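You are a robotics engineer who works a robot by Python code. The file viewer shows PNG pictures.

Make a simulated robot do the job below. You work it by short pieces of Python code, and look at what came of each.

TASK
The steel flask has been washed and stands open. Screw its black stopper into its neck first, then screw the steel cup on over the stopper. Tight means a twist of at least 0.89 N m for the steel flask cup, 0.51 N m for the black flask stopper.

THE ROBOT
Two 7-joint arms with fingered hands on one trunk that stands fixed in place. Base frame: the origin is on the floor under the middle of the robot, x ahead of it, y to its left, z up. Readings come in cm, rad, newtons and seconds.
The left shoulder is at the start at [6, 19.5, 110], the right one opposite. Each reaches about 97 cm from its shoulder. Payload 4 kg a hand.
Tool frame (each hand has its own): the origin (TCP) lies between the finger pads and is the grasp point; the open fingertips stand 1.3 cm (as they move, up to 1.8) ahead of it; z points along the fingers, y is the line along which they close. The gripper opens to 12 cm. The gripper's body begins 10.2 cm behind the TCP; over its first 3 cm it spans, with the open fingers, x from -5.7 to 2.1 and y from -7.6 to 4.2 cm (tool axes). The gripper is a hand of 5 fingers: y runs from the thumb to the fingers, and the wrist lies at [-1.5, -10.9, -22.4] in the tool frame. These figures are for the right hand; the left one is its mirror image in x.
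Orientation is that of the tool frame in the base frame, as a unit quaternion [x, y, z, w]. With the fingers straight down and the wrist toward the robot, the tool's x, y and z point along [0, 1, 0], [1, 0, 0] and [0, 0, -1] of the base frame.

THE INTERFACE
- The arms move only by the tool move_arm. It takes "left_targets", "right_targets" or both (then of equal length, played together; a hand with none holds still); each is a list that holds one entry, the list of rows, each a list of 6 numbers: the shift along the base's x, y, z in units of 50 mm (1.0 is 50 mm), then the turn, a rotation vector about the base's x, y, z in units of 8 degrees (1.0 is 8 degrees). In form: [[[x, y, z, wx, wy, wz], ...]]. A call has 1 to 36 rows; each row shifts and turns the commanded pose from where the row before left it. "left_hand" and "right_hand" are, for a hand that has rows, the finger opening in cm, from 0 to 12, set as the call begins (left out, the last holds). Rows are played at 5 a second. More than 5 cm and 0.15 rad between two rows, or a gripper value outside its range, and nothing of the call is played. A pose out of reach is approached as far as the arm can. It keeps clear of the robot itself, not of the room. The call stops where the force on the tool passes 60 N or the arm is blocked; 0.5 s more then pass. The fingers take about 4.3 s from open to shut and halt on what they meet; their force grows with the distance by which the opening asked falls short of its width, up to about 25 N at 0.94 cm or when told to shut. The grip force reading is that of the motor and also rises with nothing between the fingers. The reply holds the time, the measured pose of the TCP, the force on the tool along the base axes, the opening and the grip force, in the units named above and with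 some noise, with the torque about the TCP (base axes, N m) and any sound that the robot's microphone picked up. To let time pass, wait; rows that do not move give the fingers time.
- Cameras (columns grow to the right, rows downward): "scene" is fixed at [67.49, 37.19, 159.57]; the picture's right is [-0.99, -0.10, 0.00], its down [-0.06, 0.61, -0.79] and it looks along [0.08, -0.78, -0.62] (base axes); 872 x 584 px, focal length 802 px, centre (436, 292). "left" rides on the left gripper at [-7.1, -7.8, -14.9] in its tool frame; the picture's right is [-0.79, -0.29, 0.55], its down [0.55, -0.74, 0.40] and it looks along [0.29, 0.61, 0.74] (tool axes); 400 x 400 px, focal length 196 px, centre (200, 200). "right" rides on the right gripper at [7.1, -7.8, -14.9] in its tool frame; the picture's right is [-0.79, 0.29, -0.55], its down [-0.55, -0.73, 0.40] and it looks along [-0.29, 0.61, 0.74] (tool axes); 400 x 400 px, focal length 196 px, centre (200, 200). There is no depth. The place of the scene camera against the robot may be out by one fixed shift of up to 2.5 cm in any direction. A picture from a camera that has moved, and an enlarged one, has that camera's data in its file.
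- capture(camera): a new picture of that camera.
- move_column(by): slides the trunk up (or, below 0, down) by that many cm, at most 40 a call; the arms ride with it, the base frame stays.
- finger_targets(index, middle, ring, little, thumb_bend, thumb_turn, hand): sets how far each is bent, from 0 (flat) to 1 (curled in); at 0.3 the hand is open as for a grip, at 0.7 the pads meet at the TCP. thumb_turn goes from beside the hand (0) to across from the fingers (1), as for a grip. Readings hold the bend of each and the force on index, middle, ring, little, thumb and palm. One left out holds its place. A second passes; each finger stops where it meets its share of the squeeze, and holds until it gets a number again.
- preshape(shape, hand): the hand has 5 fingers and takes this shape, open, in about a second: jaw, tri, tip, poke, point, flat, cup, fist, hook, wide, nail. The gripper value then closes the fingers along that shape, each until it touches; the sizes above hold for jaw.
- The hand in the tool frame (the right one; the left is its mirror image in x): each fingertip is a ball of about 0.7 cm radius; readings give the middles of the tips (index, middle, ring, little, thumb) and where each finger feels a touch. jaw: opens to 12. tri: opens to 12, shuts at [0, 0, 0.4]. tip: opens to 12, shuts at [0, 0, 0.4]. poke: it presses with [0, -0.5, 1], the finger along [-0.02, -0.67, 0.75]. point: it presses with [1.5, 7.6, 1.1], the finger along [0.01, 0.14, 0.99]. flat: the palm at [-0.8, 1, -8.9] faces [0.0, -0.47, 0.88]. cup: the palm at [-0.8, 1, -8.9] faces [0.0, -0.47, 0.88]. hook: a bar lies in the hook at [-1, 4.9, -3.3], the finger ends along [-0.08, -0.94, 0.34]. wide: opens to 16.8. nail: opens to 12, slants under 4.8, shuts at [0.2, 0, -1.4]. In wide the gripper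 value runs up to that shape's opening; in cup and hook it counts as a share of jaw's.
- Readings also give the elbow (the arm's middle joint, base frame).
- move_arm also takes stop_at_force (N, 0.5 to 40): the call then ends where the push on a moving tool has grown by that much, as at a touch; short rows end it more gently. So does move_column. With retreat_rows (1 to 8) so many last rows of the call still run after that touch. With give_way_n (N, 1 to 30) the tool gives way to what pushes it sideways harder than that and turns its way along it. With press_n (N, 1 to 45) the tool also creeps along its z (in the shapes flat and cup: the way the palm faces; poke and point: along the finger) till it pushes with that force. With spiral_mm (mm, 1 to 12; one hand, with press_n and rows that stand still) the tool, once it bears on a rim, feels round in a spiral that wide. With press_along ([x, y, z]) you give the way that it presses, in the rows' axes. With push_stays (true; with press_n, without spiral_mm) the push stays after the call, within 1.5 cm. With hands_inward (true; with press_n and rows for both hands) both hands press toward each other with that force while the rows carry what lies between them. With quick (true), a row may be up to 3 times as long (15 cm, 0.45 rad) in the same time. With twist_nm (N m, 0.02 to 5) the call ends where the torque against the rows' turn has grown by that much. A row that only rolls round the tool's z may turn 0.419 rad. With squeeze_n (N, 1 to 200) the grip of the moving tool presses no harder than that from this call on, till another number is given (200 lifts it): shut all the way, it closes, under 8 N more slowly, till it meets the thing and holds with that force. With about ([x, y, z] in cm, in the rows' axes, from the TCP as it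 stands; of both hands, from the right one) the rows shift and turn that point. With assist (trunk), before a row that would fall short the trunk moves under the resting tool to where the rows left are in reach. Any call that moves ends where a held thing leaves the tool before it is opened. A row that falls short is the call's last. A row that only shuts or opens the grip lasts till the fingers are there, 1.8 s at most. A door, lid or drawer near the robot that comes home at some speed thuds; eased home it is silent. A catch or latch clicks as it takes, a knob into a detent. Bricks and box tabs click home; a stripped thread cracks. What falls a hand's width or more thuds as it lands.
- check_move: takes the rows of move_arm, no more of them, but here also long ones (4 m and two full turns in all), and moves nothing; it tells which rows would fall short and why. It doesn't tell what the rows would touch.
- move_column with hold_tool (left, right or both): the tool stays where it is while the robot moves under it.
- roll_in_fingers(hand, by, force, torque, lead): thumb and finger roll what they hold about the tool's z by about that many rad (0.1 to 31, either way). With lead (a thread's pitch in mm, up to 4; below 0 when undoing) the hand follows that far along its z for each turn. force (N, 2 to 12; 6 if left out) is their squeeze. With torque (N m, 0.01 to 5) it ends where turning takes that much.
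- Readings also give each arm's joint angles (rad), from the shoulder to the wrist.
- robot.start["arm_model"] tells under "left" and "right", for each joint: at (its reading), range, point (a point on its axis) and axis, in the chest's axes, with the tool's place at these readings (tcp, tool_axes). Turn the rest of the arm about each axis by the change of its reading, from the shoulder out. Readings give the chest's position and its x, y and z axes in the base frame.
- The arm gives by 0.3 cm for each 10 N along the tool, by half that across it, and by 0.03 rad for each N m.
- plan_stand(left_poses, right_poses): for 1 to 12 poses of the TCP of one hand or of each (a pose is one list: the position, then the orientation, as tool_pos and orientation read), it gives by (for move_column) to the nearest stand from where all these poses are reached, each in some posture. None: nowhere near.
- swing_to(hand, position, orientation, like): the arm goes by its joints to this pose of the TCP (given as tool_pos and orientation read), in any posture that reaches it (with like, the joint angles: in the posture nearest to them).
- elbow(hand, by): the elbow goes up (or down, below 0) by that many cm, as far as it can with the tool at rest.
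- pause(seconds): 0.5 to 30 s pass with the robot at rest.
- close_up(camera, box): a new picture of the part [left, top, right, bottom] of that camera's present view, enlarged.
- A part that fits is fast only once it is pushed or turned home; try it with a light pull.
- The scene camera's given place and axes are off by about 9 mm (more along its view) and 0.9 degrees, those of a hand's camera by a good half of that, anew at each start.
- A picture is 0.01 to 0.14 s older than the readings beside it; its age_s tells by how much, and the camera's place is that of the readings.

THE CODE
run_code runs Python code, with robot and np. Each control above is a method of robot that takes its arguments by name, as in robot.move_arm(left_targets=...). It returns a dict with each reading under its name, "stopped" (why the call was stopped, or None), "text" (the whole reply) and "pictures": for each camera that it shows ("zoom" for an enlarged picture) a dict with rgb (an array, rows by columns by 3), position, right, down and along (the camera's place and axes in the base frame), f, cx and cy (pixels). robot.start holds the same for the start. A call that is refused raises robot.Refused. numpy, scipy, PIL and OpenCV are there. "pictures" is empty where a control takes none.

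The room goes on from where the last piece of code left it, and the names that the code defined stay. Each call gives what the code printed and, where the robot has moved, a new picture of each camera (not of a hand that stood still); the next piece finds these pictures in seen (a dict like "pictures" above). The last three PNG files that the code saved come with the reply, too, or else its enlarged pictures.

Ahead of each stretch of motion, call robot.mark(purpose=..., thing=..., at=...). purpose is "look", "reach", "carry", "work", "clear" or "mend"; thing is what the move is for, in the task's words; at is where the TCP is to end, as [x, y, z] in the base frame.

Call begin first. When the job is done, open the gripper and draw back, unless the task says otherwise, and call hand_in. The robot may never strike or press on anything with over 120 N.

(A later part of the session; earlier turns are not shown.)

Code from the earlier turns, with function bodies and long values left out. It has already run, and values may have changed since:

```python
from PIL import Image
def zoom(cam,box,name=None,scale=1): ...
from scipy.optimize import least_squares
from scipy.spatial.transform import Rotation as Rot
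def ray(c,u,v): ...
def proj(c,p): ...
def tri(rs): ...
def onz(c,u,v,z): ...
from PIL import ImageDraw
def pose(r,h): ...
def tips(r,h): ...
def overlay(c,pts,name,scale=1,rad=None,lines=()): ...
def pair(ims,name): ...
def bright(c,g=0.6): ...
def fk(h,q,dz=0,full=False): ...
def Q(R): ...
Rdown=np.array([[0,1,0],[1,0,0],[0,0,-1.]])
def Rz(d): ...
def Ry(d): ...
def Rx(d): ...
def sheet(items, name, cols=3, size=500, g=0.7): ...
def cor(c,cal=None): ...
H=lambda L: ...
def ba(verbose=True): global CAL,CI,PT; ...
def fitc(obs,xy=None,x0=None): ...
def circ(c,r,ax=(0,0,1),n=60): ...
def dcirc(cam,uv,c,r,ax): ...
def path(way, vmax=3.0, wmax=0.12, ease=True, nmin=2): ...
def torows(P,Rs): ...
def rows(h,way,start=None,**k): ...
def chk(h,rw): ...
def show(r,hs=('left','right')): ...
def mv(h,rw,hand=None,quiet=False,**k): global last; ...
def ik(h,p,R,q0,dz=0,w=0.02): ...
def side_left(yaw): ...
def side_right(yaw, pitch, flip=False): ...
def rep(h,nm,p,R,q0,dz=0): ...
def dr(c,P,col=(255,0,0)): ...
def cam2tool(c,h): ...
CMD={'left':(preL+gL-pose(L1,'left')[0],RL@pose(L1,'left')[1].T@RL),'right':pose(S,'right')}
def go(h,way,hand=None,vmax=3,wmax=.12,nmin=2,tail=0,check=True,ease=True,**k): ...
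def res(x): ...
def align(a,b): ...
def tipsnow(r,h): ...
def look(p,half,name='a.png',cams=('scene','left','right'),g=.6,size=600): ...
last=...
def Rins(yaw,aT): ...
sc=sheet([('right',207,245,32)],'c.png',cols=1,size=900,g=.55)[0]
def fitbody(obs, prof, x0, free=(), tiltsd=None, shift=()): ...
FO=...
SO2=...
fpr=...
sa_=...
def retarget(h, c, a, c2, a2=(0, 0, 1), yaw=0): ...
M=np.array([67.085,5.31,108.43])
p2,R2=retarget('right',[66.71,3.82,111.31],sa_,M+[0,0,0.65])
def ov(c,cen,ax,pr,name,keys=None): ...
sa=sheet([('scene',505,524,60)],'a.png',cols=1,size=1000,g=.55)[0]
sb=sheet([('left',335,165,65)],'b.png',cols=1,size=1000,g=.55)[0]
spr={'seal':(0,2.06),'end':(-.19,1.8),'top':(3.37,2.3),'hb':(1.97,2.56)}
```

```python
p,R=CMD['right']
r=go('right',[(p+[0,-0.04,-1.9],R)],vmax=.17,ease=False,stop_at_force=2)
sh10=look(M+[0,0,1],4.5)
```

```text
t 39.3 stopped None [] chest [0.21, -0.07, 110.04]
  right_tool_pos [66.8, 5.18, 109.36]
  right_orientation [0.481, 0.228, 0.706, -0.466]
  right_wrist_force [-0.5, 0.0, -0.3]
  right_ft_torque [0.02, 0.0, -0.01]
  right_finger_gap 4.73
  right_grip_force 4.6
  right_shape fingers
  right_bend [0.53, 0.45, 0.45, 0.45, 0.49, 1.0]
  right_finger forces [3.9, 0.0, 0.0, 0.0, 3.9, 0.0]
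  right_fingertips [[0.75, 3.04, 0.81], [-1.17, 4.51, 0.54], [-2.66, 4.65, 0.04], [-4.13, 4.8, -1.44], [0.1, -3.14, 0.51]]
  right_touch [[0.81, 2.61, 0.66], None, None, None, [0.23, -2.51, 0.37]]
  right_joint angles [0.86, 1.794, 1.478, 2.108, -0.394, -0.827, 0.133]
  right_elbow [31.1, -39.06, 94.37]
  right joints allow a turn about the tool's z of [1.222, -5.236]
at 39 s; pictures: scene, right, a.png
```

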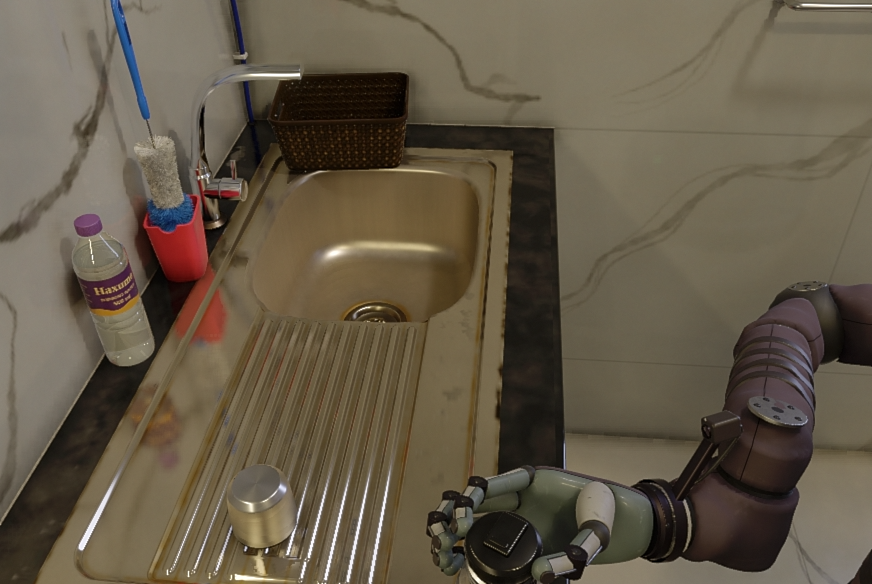

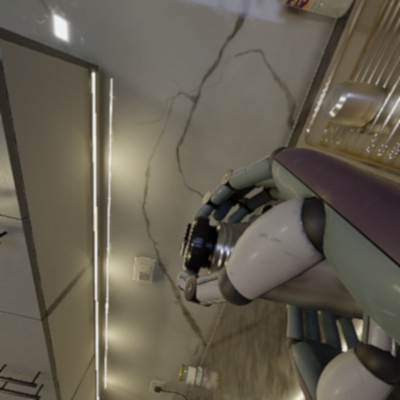

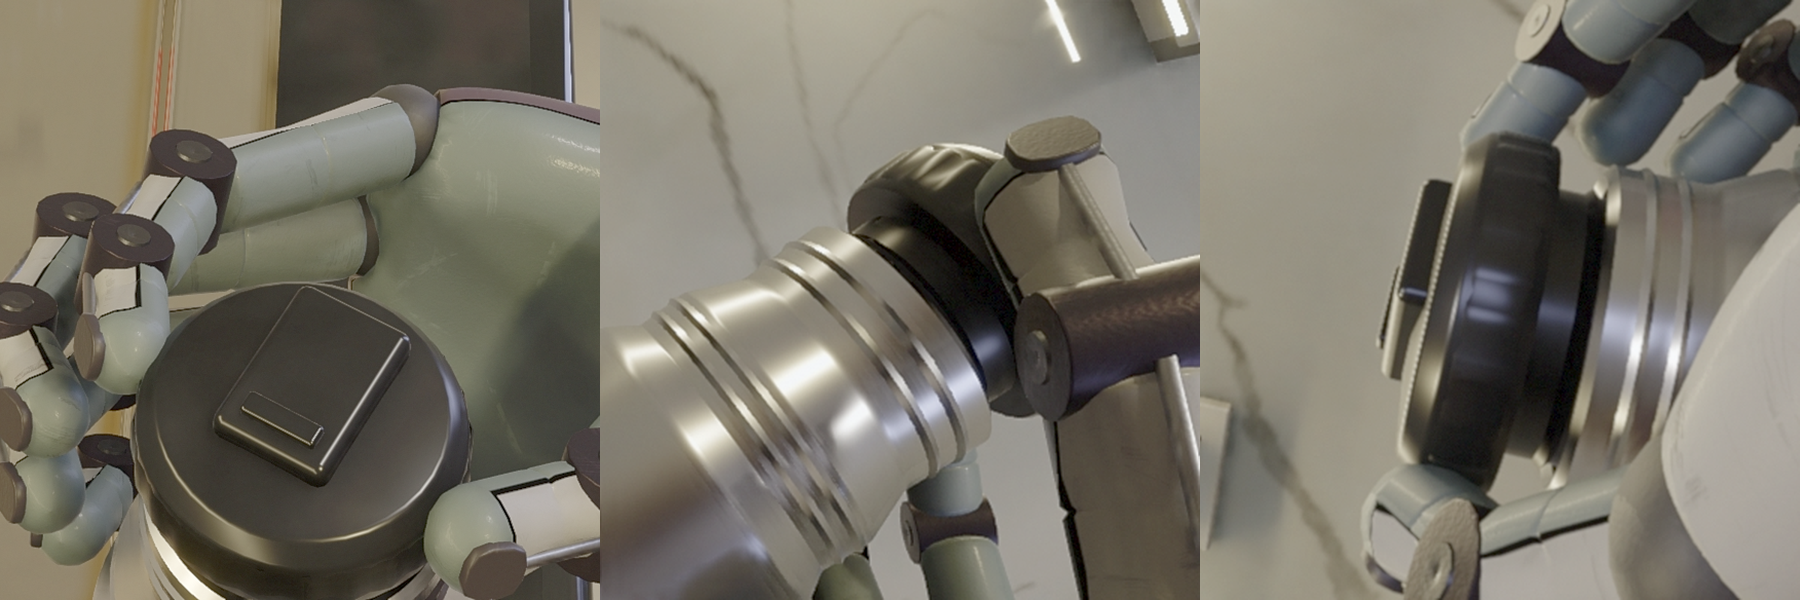

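```python
p,R=CMD['right']
r=go('right',[(p+[0,0.04,-0.72],R)],vmax=.1,ease=False,stop_at_force=2)
sh10=look(M+[0,0,1],4.5)
```

```text
t 41.1 stopped stopped in row 7 (right hand): the force on the tool changed by as much as was asked; the commanded pose now lies on the row's line, as far along as the tool got [] chest [0.2, -0.06, 110.03]
  right_tool_pos [66.69, 5.37, 109.06]
  right_orientation [0.481, 0.228, 0.707, -0.466]
  right_wrist_force [0.0, -1.1, 1.1]
  right_ft_torque [-0.02, -0.06, 0.02]
  right_finger_gap 4.73
  right_grip_force 4.4
  right_shape fingers
  right_bend [0.53, 0.45, 0.45, 0.45, 0.49, 1.0]
  right_finger forces [4.0, 0.1, 0.1, 0.1, 3.8, 0.0]
  right_fingertips [[0.75, 3.04, 0.81], [-1.17, 4.51, 0.54], [-2.66, 4.65, 0.04], [-4.13, 4.8, -1.44], [0.1, -3.14, 0.51]]
  right_touch [[0.79, 2.59, 0.73], None, None, None, [0.2, -2.5, 0.45]]
  right_joint angles [0.86, 1.801, 1.473, 2.105, -0.407, -0.827, 0.136]
  right_elbow [31.14, -38.96, 93.99]
  right joints allow a turn about the tool's z of [1.222, -5.236]
at 41 s; pictures: scene, right, a.png
```

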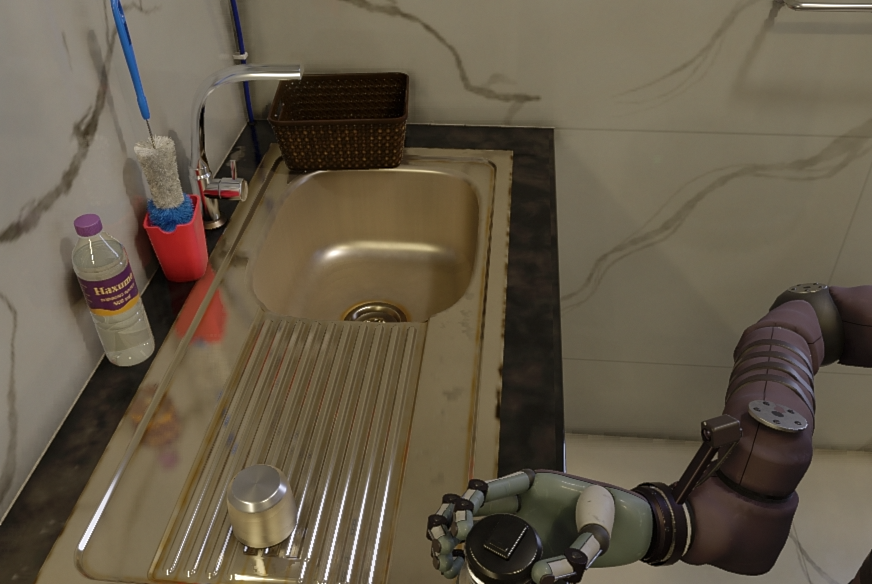

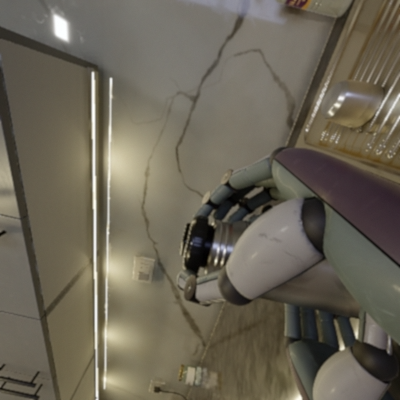

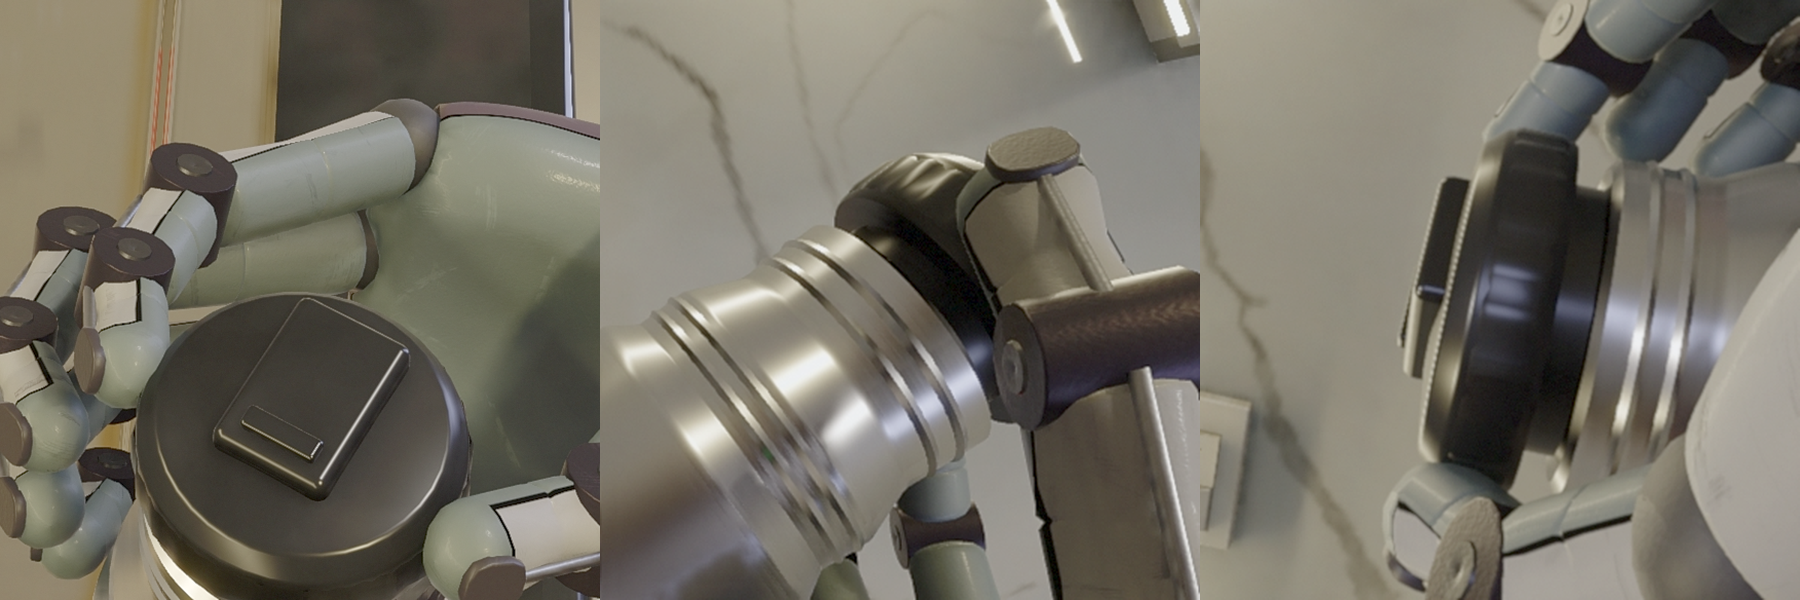

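```python
def top(th):return Rz(th)@Rdown
p,R=CMD['right']
print('tool y heading',np.degrees(np.arctan2(R[1,1],R[0,1])))
zg=108.43+0.47+0.55+0.45
gS=np.r_[M[:2],zg]
for th0 in (70,85,100):
    way=[(p+[0,0,3.5],Rot.from_rotvec(0.3*Rot.from_matrix(top(th0)@R.T).as_rotvec()).as_matrix()@R),(gS+[0,0,2.5],top(th0))]
    rw=rows('right',way,start=CMD['right'],vmax=3,wmax=.14)
    rw+=[[0,0,-.5,0,0,0]]+[[0,0,0,0,0,-15/8]]*11
    print(th0);chk('right',rw[:36])
print(last['left_elbow'])
```

```text
tool y heading -27.7497476424059
70
32 right hand would fall short: row 31, 32 (row 31: the arm would meet the other arm; short by 0.0 cm and 0.122 rad; no clear posture reaches the last pose from here; it does with the tool turned by [0.332, -0.401, 0.0] rad about the base axes; with assist the robot looks for a place from which the rows are in reach)
right fingertips at the last pose, as now bent (base frame): [[67.7, 2.0, 109.0], [65.7, 0.8, 109.3], [64.1, 0.9, 109.8], [62.6, 0.8, 111.3], [67.6, 8.3, 109.3]]
85
33 right hand would fall short: row 33 (row 33: the arm would meet the other arm; short by 0.0 cm and 0.07 rad; the last pose is in reach with the trunk moved by 5.0 cm; with assist the robot looks for a place from which the rows are in reach)
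right fingertips at the last pose, as now bent (base frame): [[68.5, 2.3, 109.0], [66.9, 0.6, 109.3], [65.3, 0.2, 109.8], [63.9, -0.2, 111.3], [66.7, 8.3, 109.3]]
100
34 every row is in reach
right fingertips at the last pose, as now bent (base frame): [[69.2, 2.7, 109.0], [68.1, 0.7, 109.3], [66.7, -0.1, 109.8], [65.4, -0.9, 111.3], [65.9, 8.1, 109.3]]
[33.82, 6.7, 127.94]
at 41 s; pictures: scene
```

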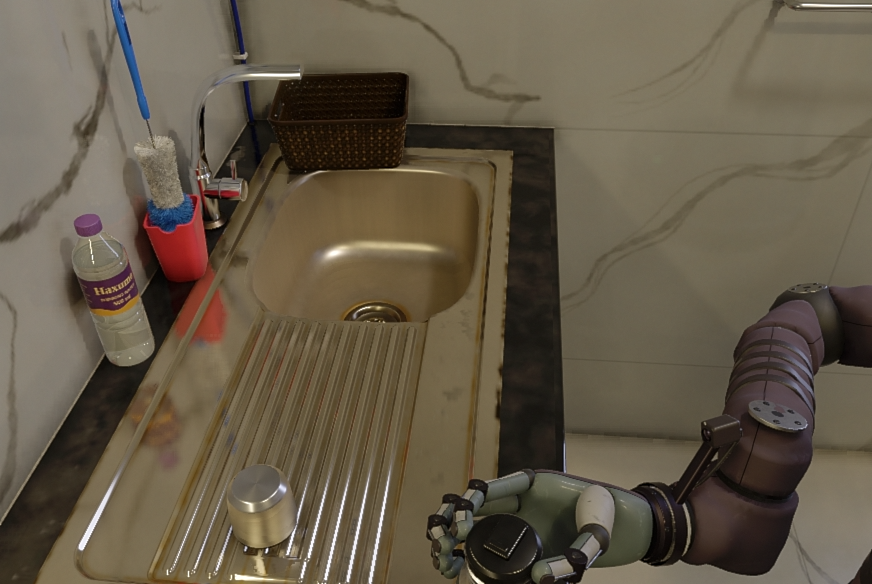

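```python
def frad(z):return np.interp(z,[86,104.1,104.8,106.8,108.4,110.3,110.8,110.9],[3.4,3.4,3,2.6,2.6,2.6,2,0])
th0=90
Rq=Rz(15)@R@Ry(-28) 
print((R@Ry(-28))[:,2])
if Rq[2,2]>R[2,2]:Rq=Rz(15)@R@Ry(28)
way=[(p+[0,0,2.5],Rq),(gS+[0,0,3.0],top(th0))]
P,Rs=path([CMD['right']]+way,vmax=3,wmax=.135)
tp=np.array([[.6,5.2,.5],[-1.1,5.2,.5],[-2.7,5.3,0],[-4.2,5.5,-1.5],[0,-5.2,.4]])
for pp,RR in zip(P,Rs):
    T=pp+RR.apply(tp);print((np.linalg.norm(T[:,:2]-M[:2],axis=1)-frad(T[:,2]-.5)-.7).round(1),end=' ')
robot.mark(purpose='reach',thing='black flask stopper',at=[float(v) for v in gS])
last=robot.finger_targets(index=.38,middle=.38,ring=.38,little=.38,thumb_bend=.36,hand='right');show(last,('right',))
sh10=look(M+[0,0,1],4.5)
```

```text
[ 0.461  0.887 -0.036]
[1.6 1.5 1.1 0.4 2.2] [1.6 1.4 1.2 0.4 2.2] [1.6 1.4 1.2 0.5 2.2] [1.6 1.4 1.3 1.  2.7] [2.  1.4 1.3 1.2 4.9] [4.2 1.4 1.2 1.4 4.9] [4.2 1.4 1.4 1.8 4.9] [4.1 1.5 1.6 2.2 4.9] [4.1 2.  1.8 2.5 4.9] [4.1 4.2 2.  2.8 2.8] [4.1 4.3 2.1 3.  2.5] [4.  4.3 2.6 3.2 2.2] [4.  4.3 4.9 3.8 2. ] [4.1 4.4 4.9 6.  1.9] [4.1 4.4 5.  6.1 1.8] [4.1 4.4 5.  6.1 1.7] [4.2 4.4 5.  6.1 1.7] [4.3 4.5 5.1 6.1 1.7] [4.4 4.5 5.1 6.1 1.9] [4.5 4.6 5.1 6.1 2.2] [4.5 4.6 5.2 6.1 4.3] [4.6 4.6 5.2 6.1 4.4] [4.6 4.6 5.2 6.2 4.5] [4.5 4.6 5.2 6.2 4.5] [4.5 4.6 5.2 6.2 4.5] t 43.1 stopped None [] chest [0.21, -0.07, 110.03]
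  right_tool_pos [66.78, 5.13, 108.88]
  right_orientation [0.482, 0.228, 0.706, -0.466]
  right_wrist_force [0.2, 0.0, -0.2]
  right_mean force [-0.12, -0.2, 0.2]
  right_ft_torque [0.0, 0.0, -0.03]
  right_finger_gap 9.88
  right_grip_force 0.1
  right_shape fingers
  right_bend [0.38, 0.38, 0.38, 0.38, 0.36, 1.0]
  right_finger forces [0.0, 0.0, 0.1, 0.0, 0.0, 0.1]
  right_fingertips [[0.58, 5.48, 0.54], [-1.05, 5.48, 0.46], [-2.78, 5.55, 0.0], [-4.25, 5.82, -1.57], [-0.38, -5.94, 0.37]]
  right_joint angles [0.862, 1.801, 1.471, 2.105, -0.407, -0.826, 0.136]
  right_elbow [31.06, -38.74, 94.14]
at 43 s; pictures: scene, right, a.png
```

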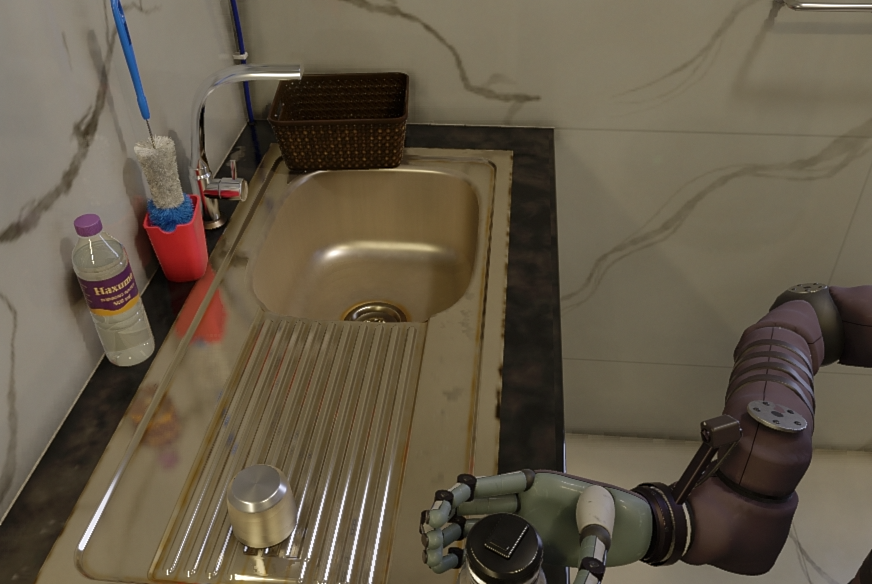

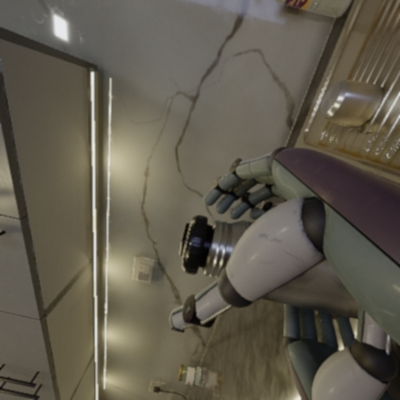

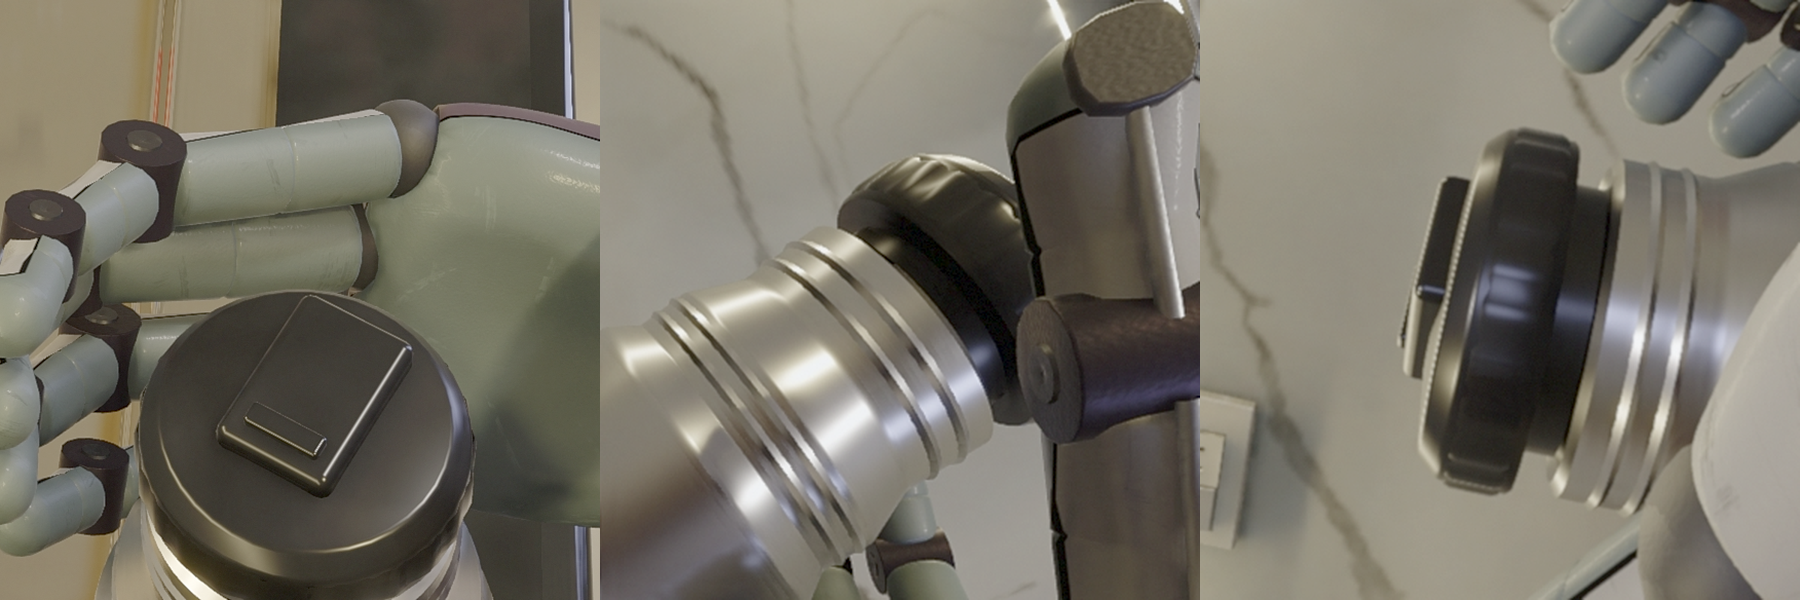

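```python
CMD['right']=pose(last,'right')
way=[(p+[0,0,2.5],Rq),(gS+[0,0,3.5],top(th0))]
r=go('right',way,vmax=3,wmax=.135)
last=robot.preshape(shape='tri',hand='right');show(last,('right',))
sh10=look(M+[0,0,2.5],6)
```

```text
t 48.4 stopped None [] chest [0.34, -0.04, 110.11]
  right_tool_pos [67.15, 5.51, 113.38]
  right_orientation [-0.001, 1.0, -0.001, -0.002]
  right_wrist_force [-0.5, 0.1, -0.2]
  right_ft_torque [0.03, -0.02, -0.02]
  right_finger_gap 9.89
  right_grip_force 0.1
  right_shape fingers
  right_bend [0.38, 0.38, 0.38, 0.38, 0.36, 1.0]
  right_finger forces [0.0, 0.0, 0.0, 0.0, 0.0, 0.0]
  right_fingertips [[0.58, 5.48, 0.54], [-1.05, 5.48, 0.46], [-2.75, 5.62, -0.01], [-4.28, 5.84, -1.48], [-0.38, -5.94, 0.37]]
  right_joint angles [-0.017, 1.012, 1.098, 0.887, -0.646, 1.403, -0.806]
  right_elbow [36.95, -21.81, 127.32]
  right joints allow a turn about the tool's z of [2.618, -0.175]
t 49.3 stopped None [] chest [0.34, -0.05, 110.11]
  right_tool_pos [67.13, 5.51, 113.35]
  right_orientation [-0.001, 1.0, -0.002, -0.002]
  right_wrist_force [0.2, -0.2, 0.5]
  right_ft_torque [-0.03, -0.01, 0.01]
  right_finger_gap 11.98
  right_grip_force 0.0
  right_shape tri
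  right_bend [0.3, 0.3, 0.93, 0.92, 0.3, 0.97]
  right_finger forces [0.0, 0.1, 0.0, 0.0, 0.0, 0.0]
  right_fingertips [[0.92, 6.57, 0.44], [-0.94, 6.69, 0.43], [-2.44, -1.03, -6.38], [-3.8, -1.14, -6.72], [-0.02, -6.71, 0.19]]
  right_joint angles [-0.019, 1.014, 1.098, 0.887, -0.646, 1.403, -0.806]
  right_elbow [36.95, -21.81, 127.32]
at 49 s; pictures: scene, right, a.png
```

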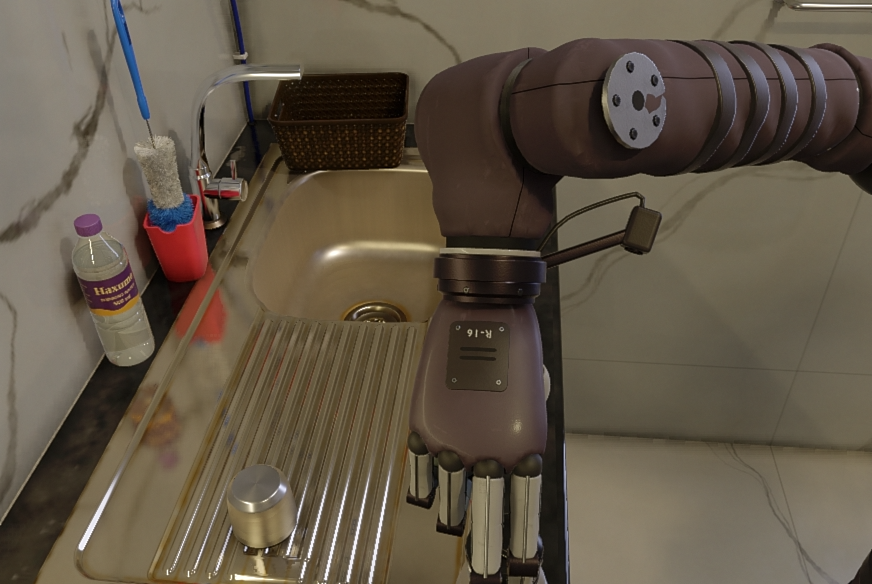

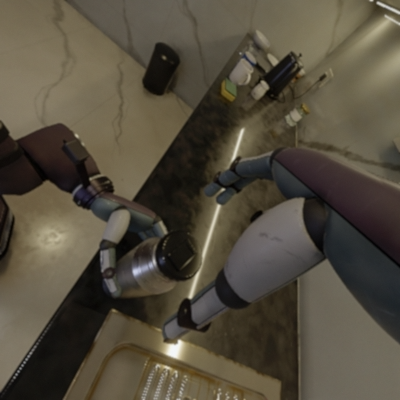

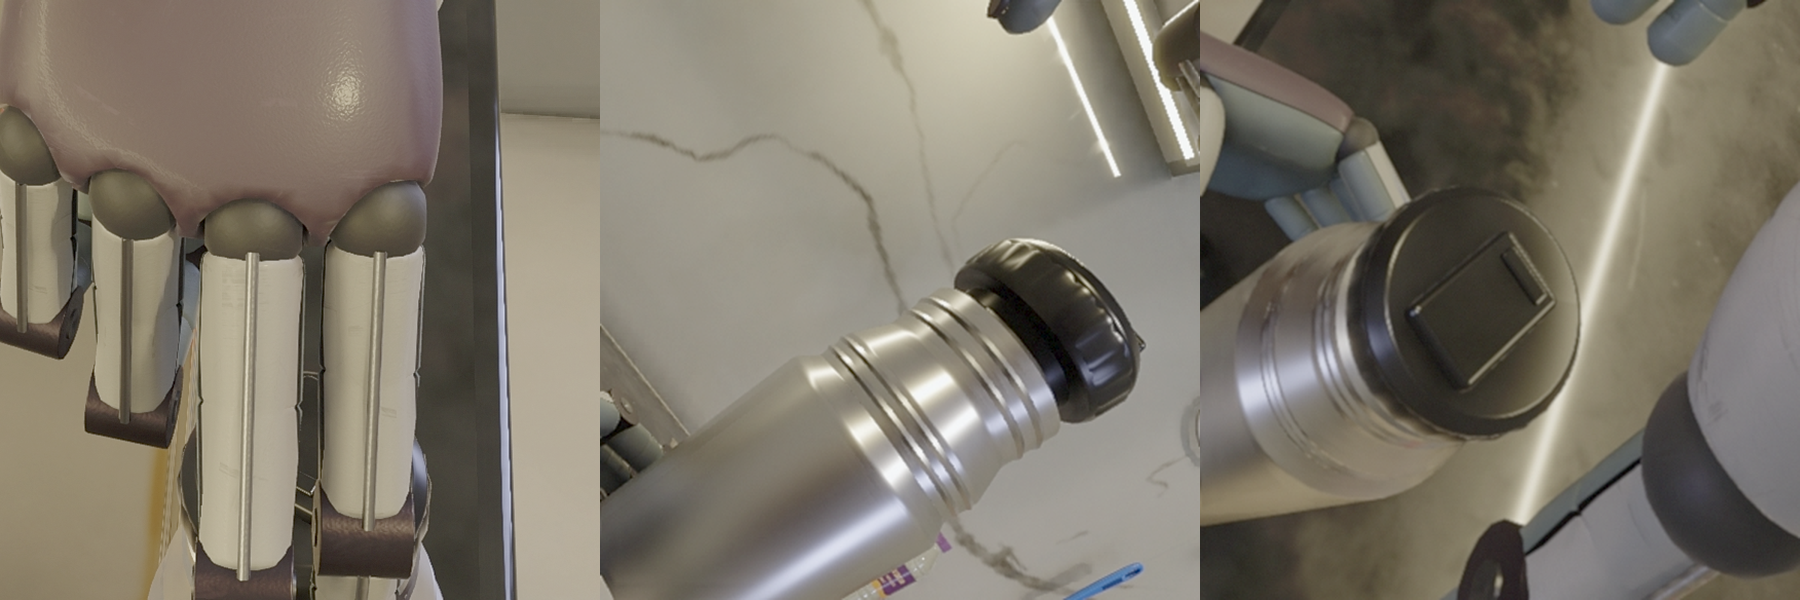

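```python
print(onz(cor(sh10[2]),1483,303,110.3))
gS=np.r_[M[:2]+[-.05,-.12],110.08]
r=go('right',[(gS,top(th0))],hand=7,vmax=.7,tail=3,quiet=True)
print(r['right_tool_pos'],r['right_fingertips'])
r=mv('right',[[0.]*6]*5,hand=0,squeeze_n=15)
show(r,('left',))
sh10=look(M+[0,0,1],4.5,cams=('left','right'),size=750)
```

```text
[ 66.945   5.312 110.3  ]
[66.91, 5.4, 110.17] [[0.74, 4.25, 0.4], [-0.89, 4.24, 0.45], [-2.38, -1.04, -6.51], [-3.77, -1.02, -7.34], [-0.08, -4.28, 0.39]]
t 53.9 stopped None [] chest [0.35, -0.05, 110.11]
  right_tool_pos [66.91, 5.42, 110.16]
  right_orientation [-0.001, 1.0, -0.001, -0.002]
  right_wrist_force [0.8, 0.3, 0.5]
  right_mean force [0.21, 0.11, -0.03]
  right_ft_torque [0.03, 0.0, -0.01]
  right_finger_gap 4.31
  right_grip_force 14.7
  right_shape tri
  right_bend [0.56, 0.56, 1.0, 1.0, 0.55, 1.0]
  right_finger forces [7.1, 7.3, 0.1, 0.0, 14.1, 0.0]
  right_fingertips [[0.9, 2.69, 0.52], [-0.91, 2.8, 0.54], [-2.39, -0.72, -7.74], [-3.73, -0.81, -8.3], [-0.01, -3.2, 0.35]]
  right_touch [[0.76, 2.31, 0.45], [-0.85, 2.39, 0.45], None, None, [-0.03, -2.73, 0.42]]
  right_joint angles [0.037, 1.012, 1.075, 0.998, -0.63, 1.314, -0.808]
  right_elbow [36.91, -23.21, 127.04]
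  right joints allow a turn about the tool's z of [2.443, -0.349]
t 53.9 stopped None [] chest [0.35, -0.05, 110.11]
  left_tool_pos [67.69, 3.79, 96.63]
  left_orientation [0.326, 0.627, -0.327, 0.627]
  left_wrist_force [0.6, -0.5, -1.8]
  left_mean force [-0.01, -0.2, -1.44]
  left_ft_torque [0.03, 0.0, 0.03]
  left_finger_gap 4.99
  left_grip_force 24.7
  left_shape jaw
  left_bend [0.53, 0.53, 0.52, 0.52, 0.53, 1.0]
  left_finger forces [11.6, 8.5, 4.5, 2.0, 25.6, 0.0]
  left_fingertips [[-0.56, 3.21, 0.49], [1.09, 3.26, 0.61], [2.77, 3.36, 0.06], [4.22, 3.79, -1.52], [0.03, -3.36, 0.34]]
  left_touch [[-0.64, 2.79, 0.28], [1.01, 2.78, 0.29], [2.79, 3.01, -0.27], [4.22, 3.33, -1.58], [0.0, -3.09, -0.38]]
  left_joint angles [-0.646, 1.126, -0.581, 2.082, 0.012, -1.438, 1.761]
  left_elbow [33.83, 6.75, 128.01]
at 54 s; pictures: scene, right, a.png
```

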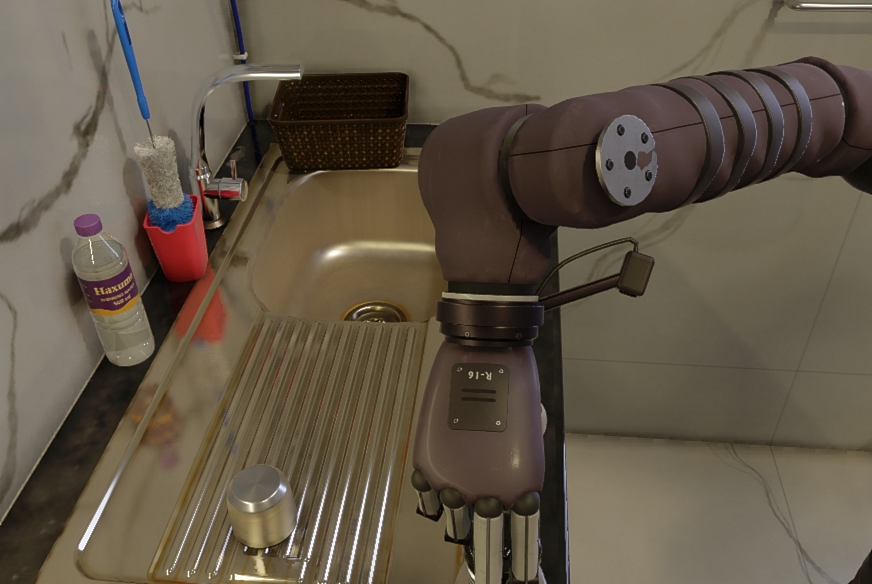

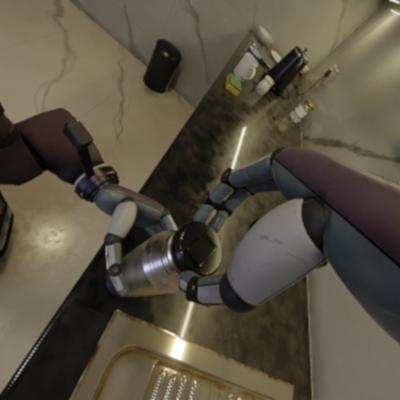

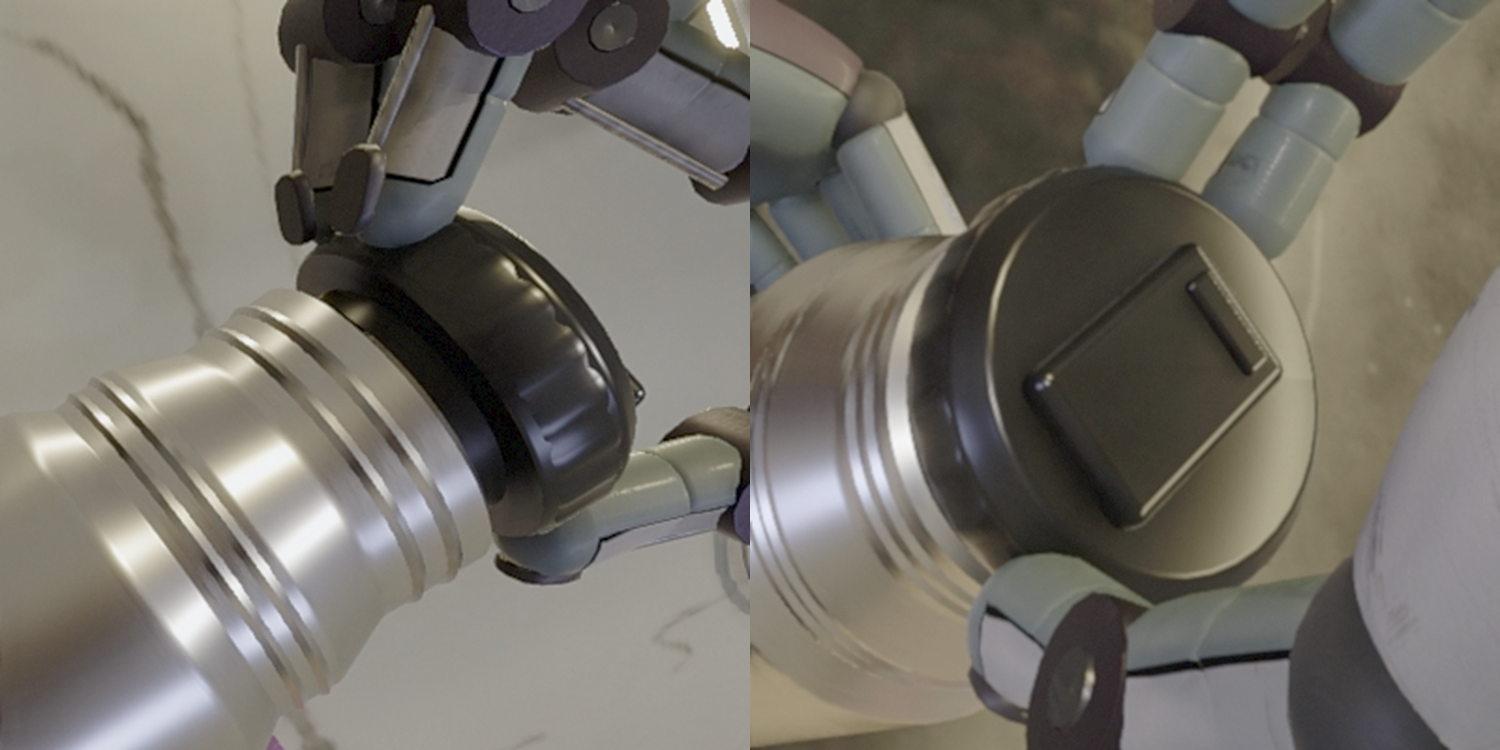

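```python
robot.mark(purpose='work',thing='black flask stopper',at=[float(v) for v in gS-[0,0,.4]])
def theta(r):
    R=pose(r,'right')[1];return np.degrees(np.arctan2(R[1,1],R[0,1]))
def brief(r):
    print('t',r['t'],'stop',r['stopped'],'th',round(theta(r),1),'pos',r['right_tool_pos'],'z-axis',pose(r,'right')[1][:,2],'F',r['right_wrist_force'],r.get('right_mean force'),'T',r['right_ft_torque'],'ff',r['right_finger forces'],'gap',r['right_finger_gap'])
    print('   left pos',r['left_tool_pos'],'F',r['left_wrist_force'],'T',r['left_ft_torque'],'ff',r['left_finger forces'],{k:v for k,v in r.items() if not k.startswith(('left','right','chest','trunk')) and k not in('text','pictures','t','stopped')})
def turn(deg,step=8.3,ctr=(0,-.13,0),tail=0,**k):
    n=int(np.ceil(abs(deg)/step));R=pose(last,'right')[1]
    r=mv('right',[[0,0,0,0,0,deg/n/8]]*n+[[0.]*6]*tail,quiet=True,about=[float(v) for v in R@np.array(ctr)],**k);brief(r);return r
r=turn(-150,press_n=4,twist_nm=0.3)
print(r['right_touch'])
sh10=look(M+[0,0,1],4.5,cams=('left','right'),size=750)
```

```text
t 58.4 stop None th -59.9 pos [67.06, 5.32, 110.0] z-axis [ 0.001 -0.002 -1.   ] F [0.6, -0.8, 3.3] None T [-0.11, -0.06, 0.07] ff [7.8, 7.9, 0.0, 0.1, 14.7, 0.0] gap 4.37
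   left pos [67.83, 3.79, 96.63] F [-0.4, 0.3, -2.0] T [0.06, -0.04, -0.08] ff [11.6, 8.2, 4.5, 2.3, 25.4, 0.0] {}
[[0.77, 2.3, 0.36], [-0.81, 2.32, 0.4], None, None, [0.07, -2.7, 0.39]]
at 58 s; pictures: scene, right, a.png
```

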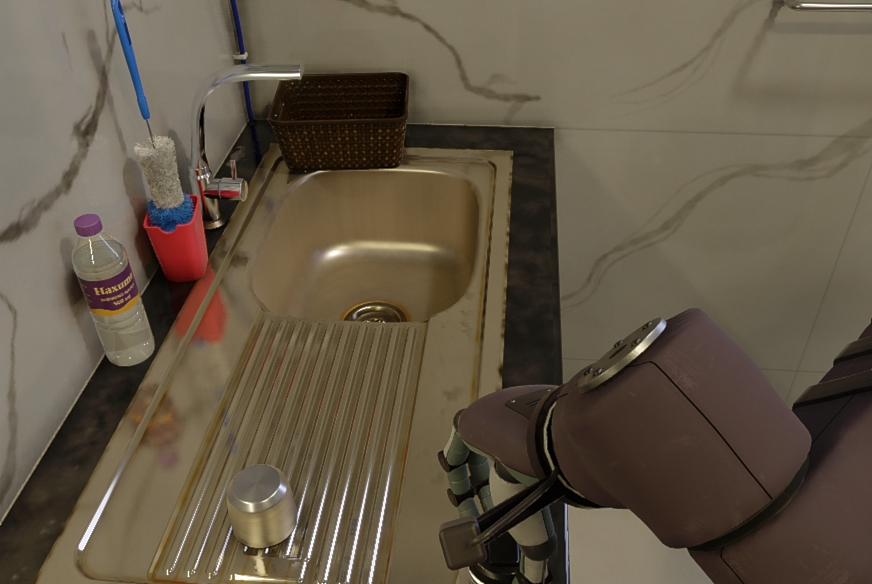

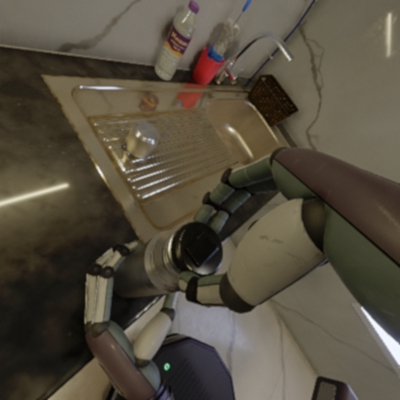

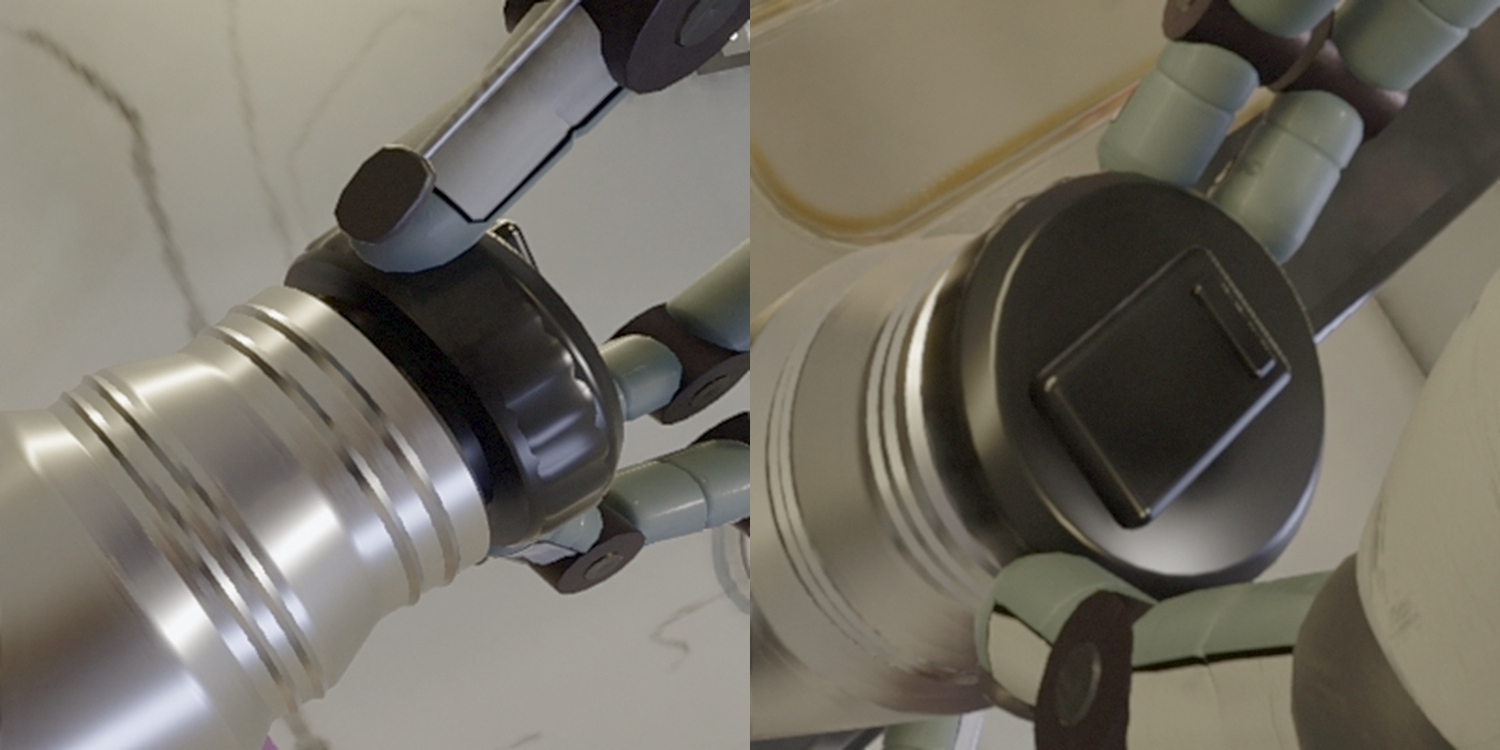

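```python
def regrip(th,opening,squeeze,ctr=(0,-.13,0),dz=0,wait=4):
    R=pose(last,'right')[1];d=th-theta(last)
    n=int(np.ceil(abs(d)/20))+1;w=np.ones(n);w[0]=w[-1]=.5;w*=d/w.sum()
    sh=R@np.array(ctr)-top(th)@np.array(ctr)+[0,0,dz]
    rw=[[0.]*6]*wait+[[0,0,0,0,0,float(a/8)] for a in w]+[[float(v/5) for v in sh]+[0,0,0]]
    r=mv('right',rw,hand=opening,quiet=True);brief(r)
    if r['stopped']:raise RuntimeError
    r=mv('right',[[0.]*6]*2,hand=0,squeeze_n=squeeze,quiet=True);brief(r);print(r.get('right_touch'))
    return r
r=regrip(90,7,15,dz=.03)
if r['right_finger forces'][4]>8:
    r=turn(-150,press_n=4,twist_nm=0.3)
    print(r['right_touch'])
sh10=look(M+[0,0,1],4.5,cams=('left','right'),size=750)
```

```text
t 62.2 stop None th 89.9 pos [66.92, 5.38, 109.89] z-axis [ 0.     0.004 -1.   ] F [-0.6, -0.2, -0.3] None T [0.02, -0.01, -0.02] ff [0.1, 0.0, 0.1, 0.0, 0.0, 0.1] gap 7.11
   left pos [67.82, 3.84, 96.63] F [-0.8, 0.0, -1.1] T [0.0, -0.02, 0.0] ff [11.8, 8.5, 4.1, 1.8, 25.0, 0.1] {}
t 64.4 stop None th 90.1 pos [66.97, 5.37, 109.88] z-axis [-0.006  0.002 -1.   ] F [0.1, 0.1, 0.9] [-0.02, 0.38, 0.06] T [0.0, 0.0, 0.01] ff [7.6, 7.3, 0.1, 0.0, 14.4, 0.1] gap 4.42
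   left pos [67.84, 3.83, 96.62] F [0.6, -0.7, -1.0] T [0.04, -0.03, 0.02] ff [11.7, 8.2, 4.1, 1.7, 25.6, 0.0] {}
[[0.77, 2.27, 0.51], [-0.65, 2.45, 0.41], None, None, [-0.03, -2.74, 0.48]]
t 69.0 stop None th -59.7 pos [67.18, 5.15, 109.68] z-axis [ 0.003 -0.003 -1.   ] F [-0.7, -0.9, 3.2] None T [-0.08, -0.02, 0.07] ff [7.7, 7.3, 0.0, 0.0, 14.5, 0.1] gap 4.45
   left pos [67.83, 3.89, 96.63] F [0.8, 0.1, -1.0] T [0.02, -0.07, -0.1] ff [12.5, 8.3, 4.1, 2.4, 25.1, 0.0] {}
[[0.77, 2.34, 0.36], [-0.72, 2.33, 0.45], None, None, [-0.01, -2.63, 0.41]]
at 69 s; pictures: scene, right, a.png
```

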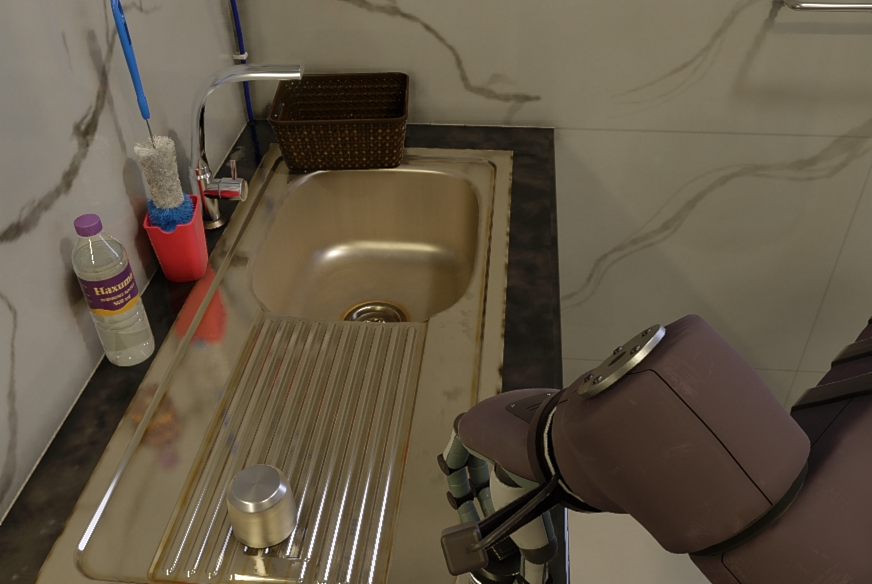

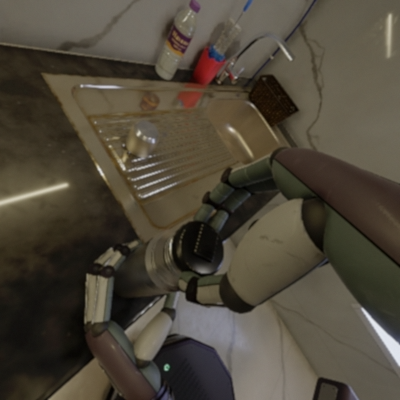

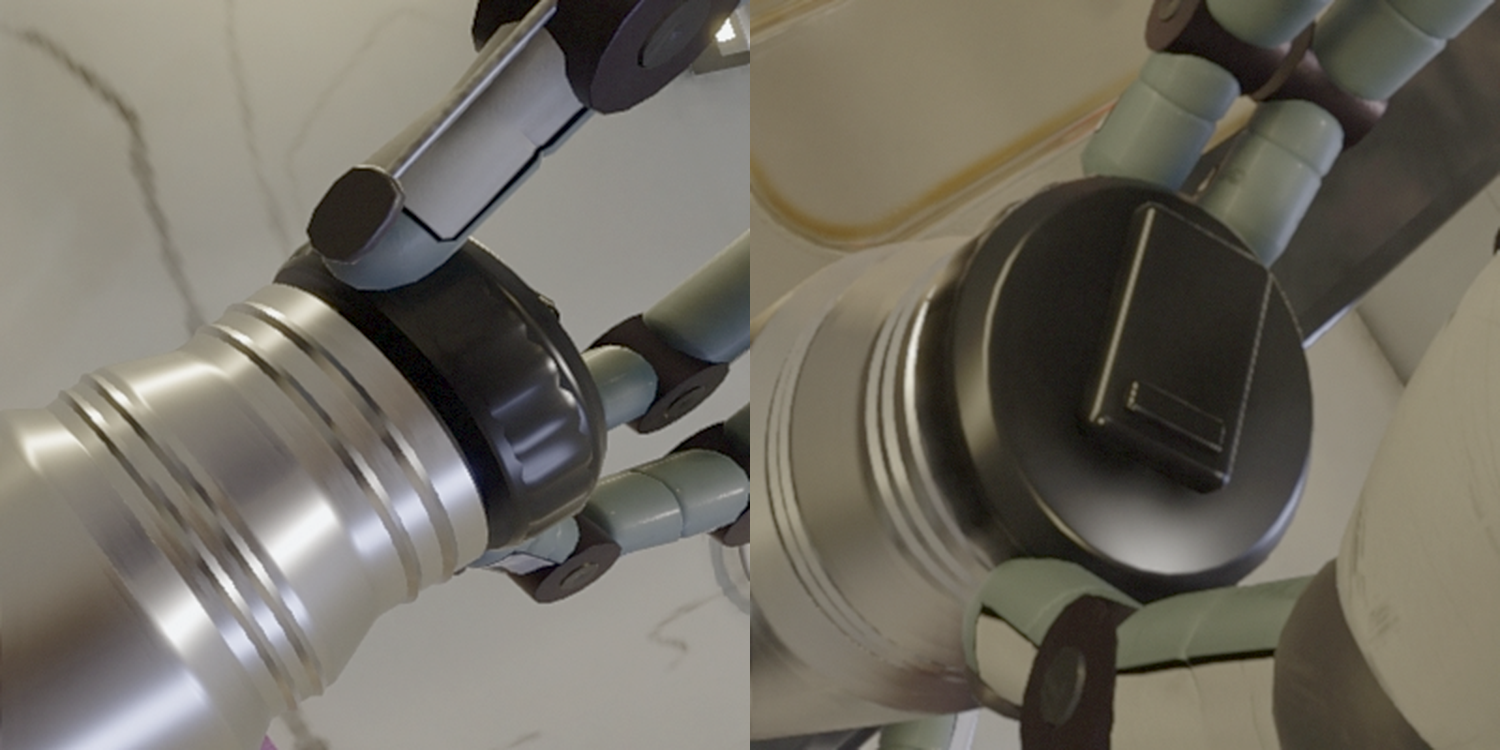

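```python
r=regrip(90,7,15,dz=.2)
if r['right_finger forces'][4]>8:
    r=turn(-150,step=4.6,press_n=4,twist_nm=0.22)
    print(r['right_touch'])
sh10=look(M+[0,0,1],4.5,cams=('left','right'),size=750)
```

```text
t 72.9 stop None th 89.9 pos [66.89, 5.35, 109.68] z-axis [ 0.     0.004 -1.   ] F [0.1, 0.5, -0.6] None T [0.03, -0.02, 0.03] ff [0.0, 0.0, 0.0, 0.0, 0.1, 0.1] gap 7.07
   left pos [67.83, 3.84, 96.64] F [1.9, 0.2, -1.2] T [0.07, 0.0, 0.02] ff [12.4, 8.2, 4.0, 2.3, 25.5, 0.0] {}
t 75.1 stop None th 89.8 pos [66.95, 5.47, 109.61] z-axis [-0.002  0.002 -1.   ] F [-0.2, -0.5, 0.9] [-0.01, 0.14, -0.07] T [-0.01, 0.01, -0.03] ff [7.2, 7.1, 0.1, 0.1, 14.6, 0.1] gap 4.42
   left pos [67.84, 3.85, 96.64] F [-0.1, -0.1, -2.0] T [0.03, 0.0, 0.03] ff [12.8, 7.6, 4.0, 2.4, 25.7, 0.1] {}
[[0.72, 2.22, 0.51], [-0.78, 2.28, 0.4], None, None, [0.03, -2.7, 0.36]]
t 82.2 stop None th -60.2 pos [67.2, 5.21, 109.33] z-axis [-0.001 -0.002 -1.   ] F [-0.5, 0.6, 4.1] None T [-0.1, 0.03, 0.05] ff [7.2, 8.0, 0.0, 0.1, 15.0, 0.0] gap 4.38
   left pos [67.84, 3.88, 96.62] F [0.6, 0.2, -2.6] T [0.03, -0.07, -0.09] ff [11.9, 7.5, 4.1, 2.1, 24.0, 0.0] {}
[[0.74, 2.32, 0.52], [-0.81, 2.3, 0.39], None, None, [0.01, -2.8, 0.34]]
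at 82 s; pictures: scene, a.png
```

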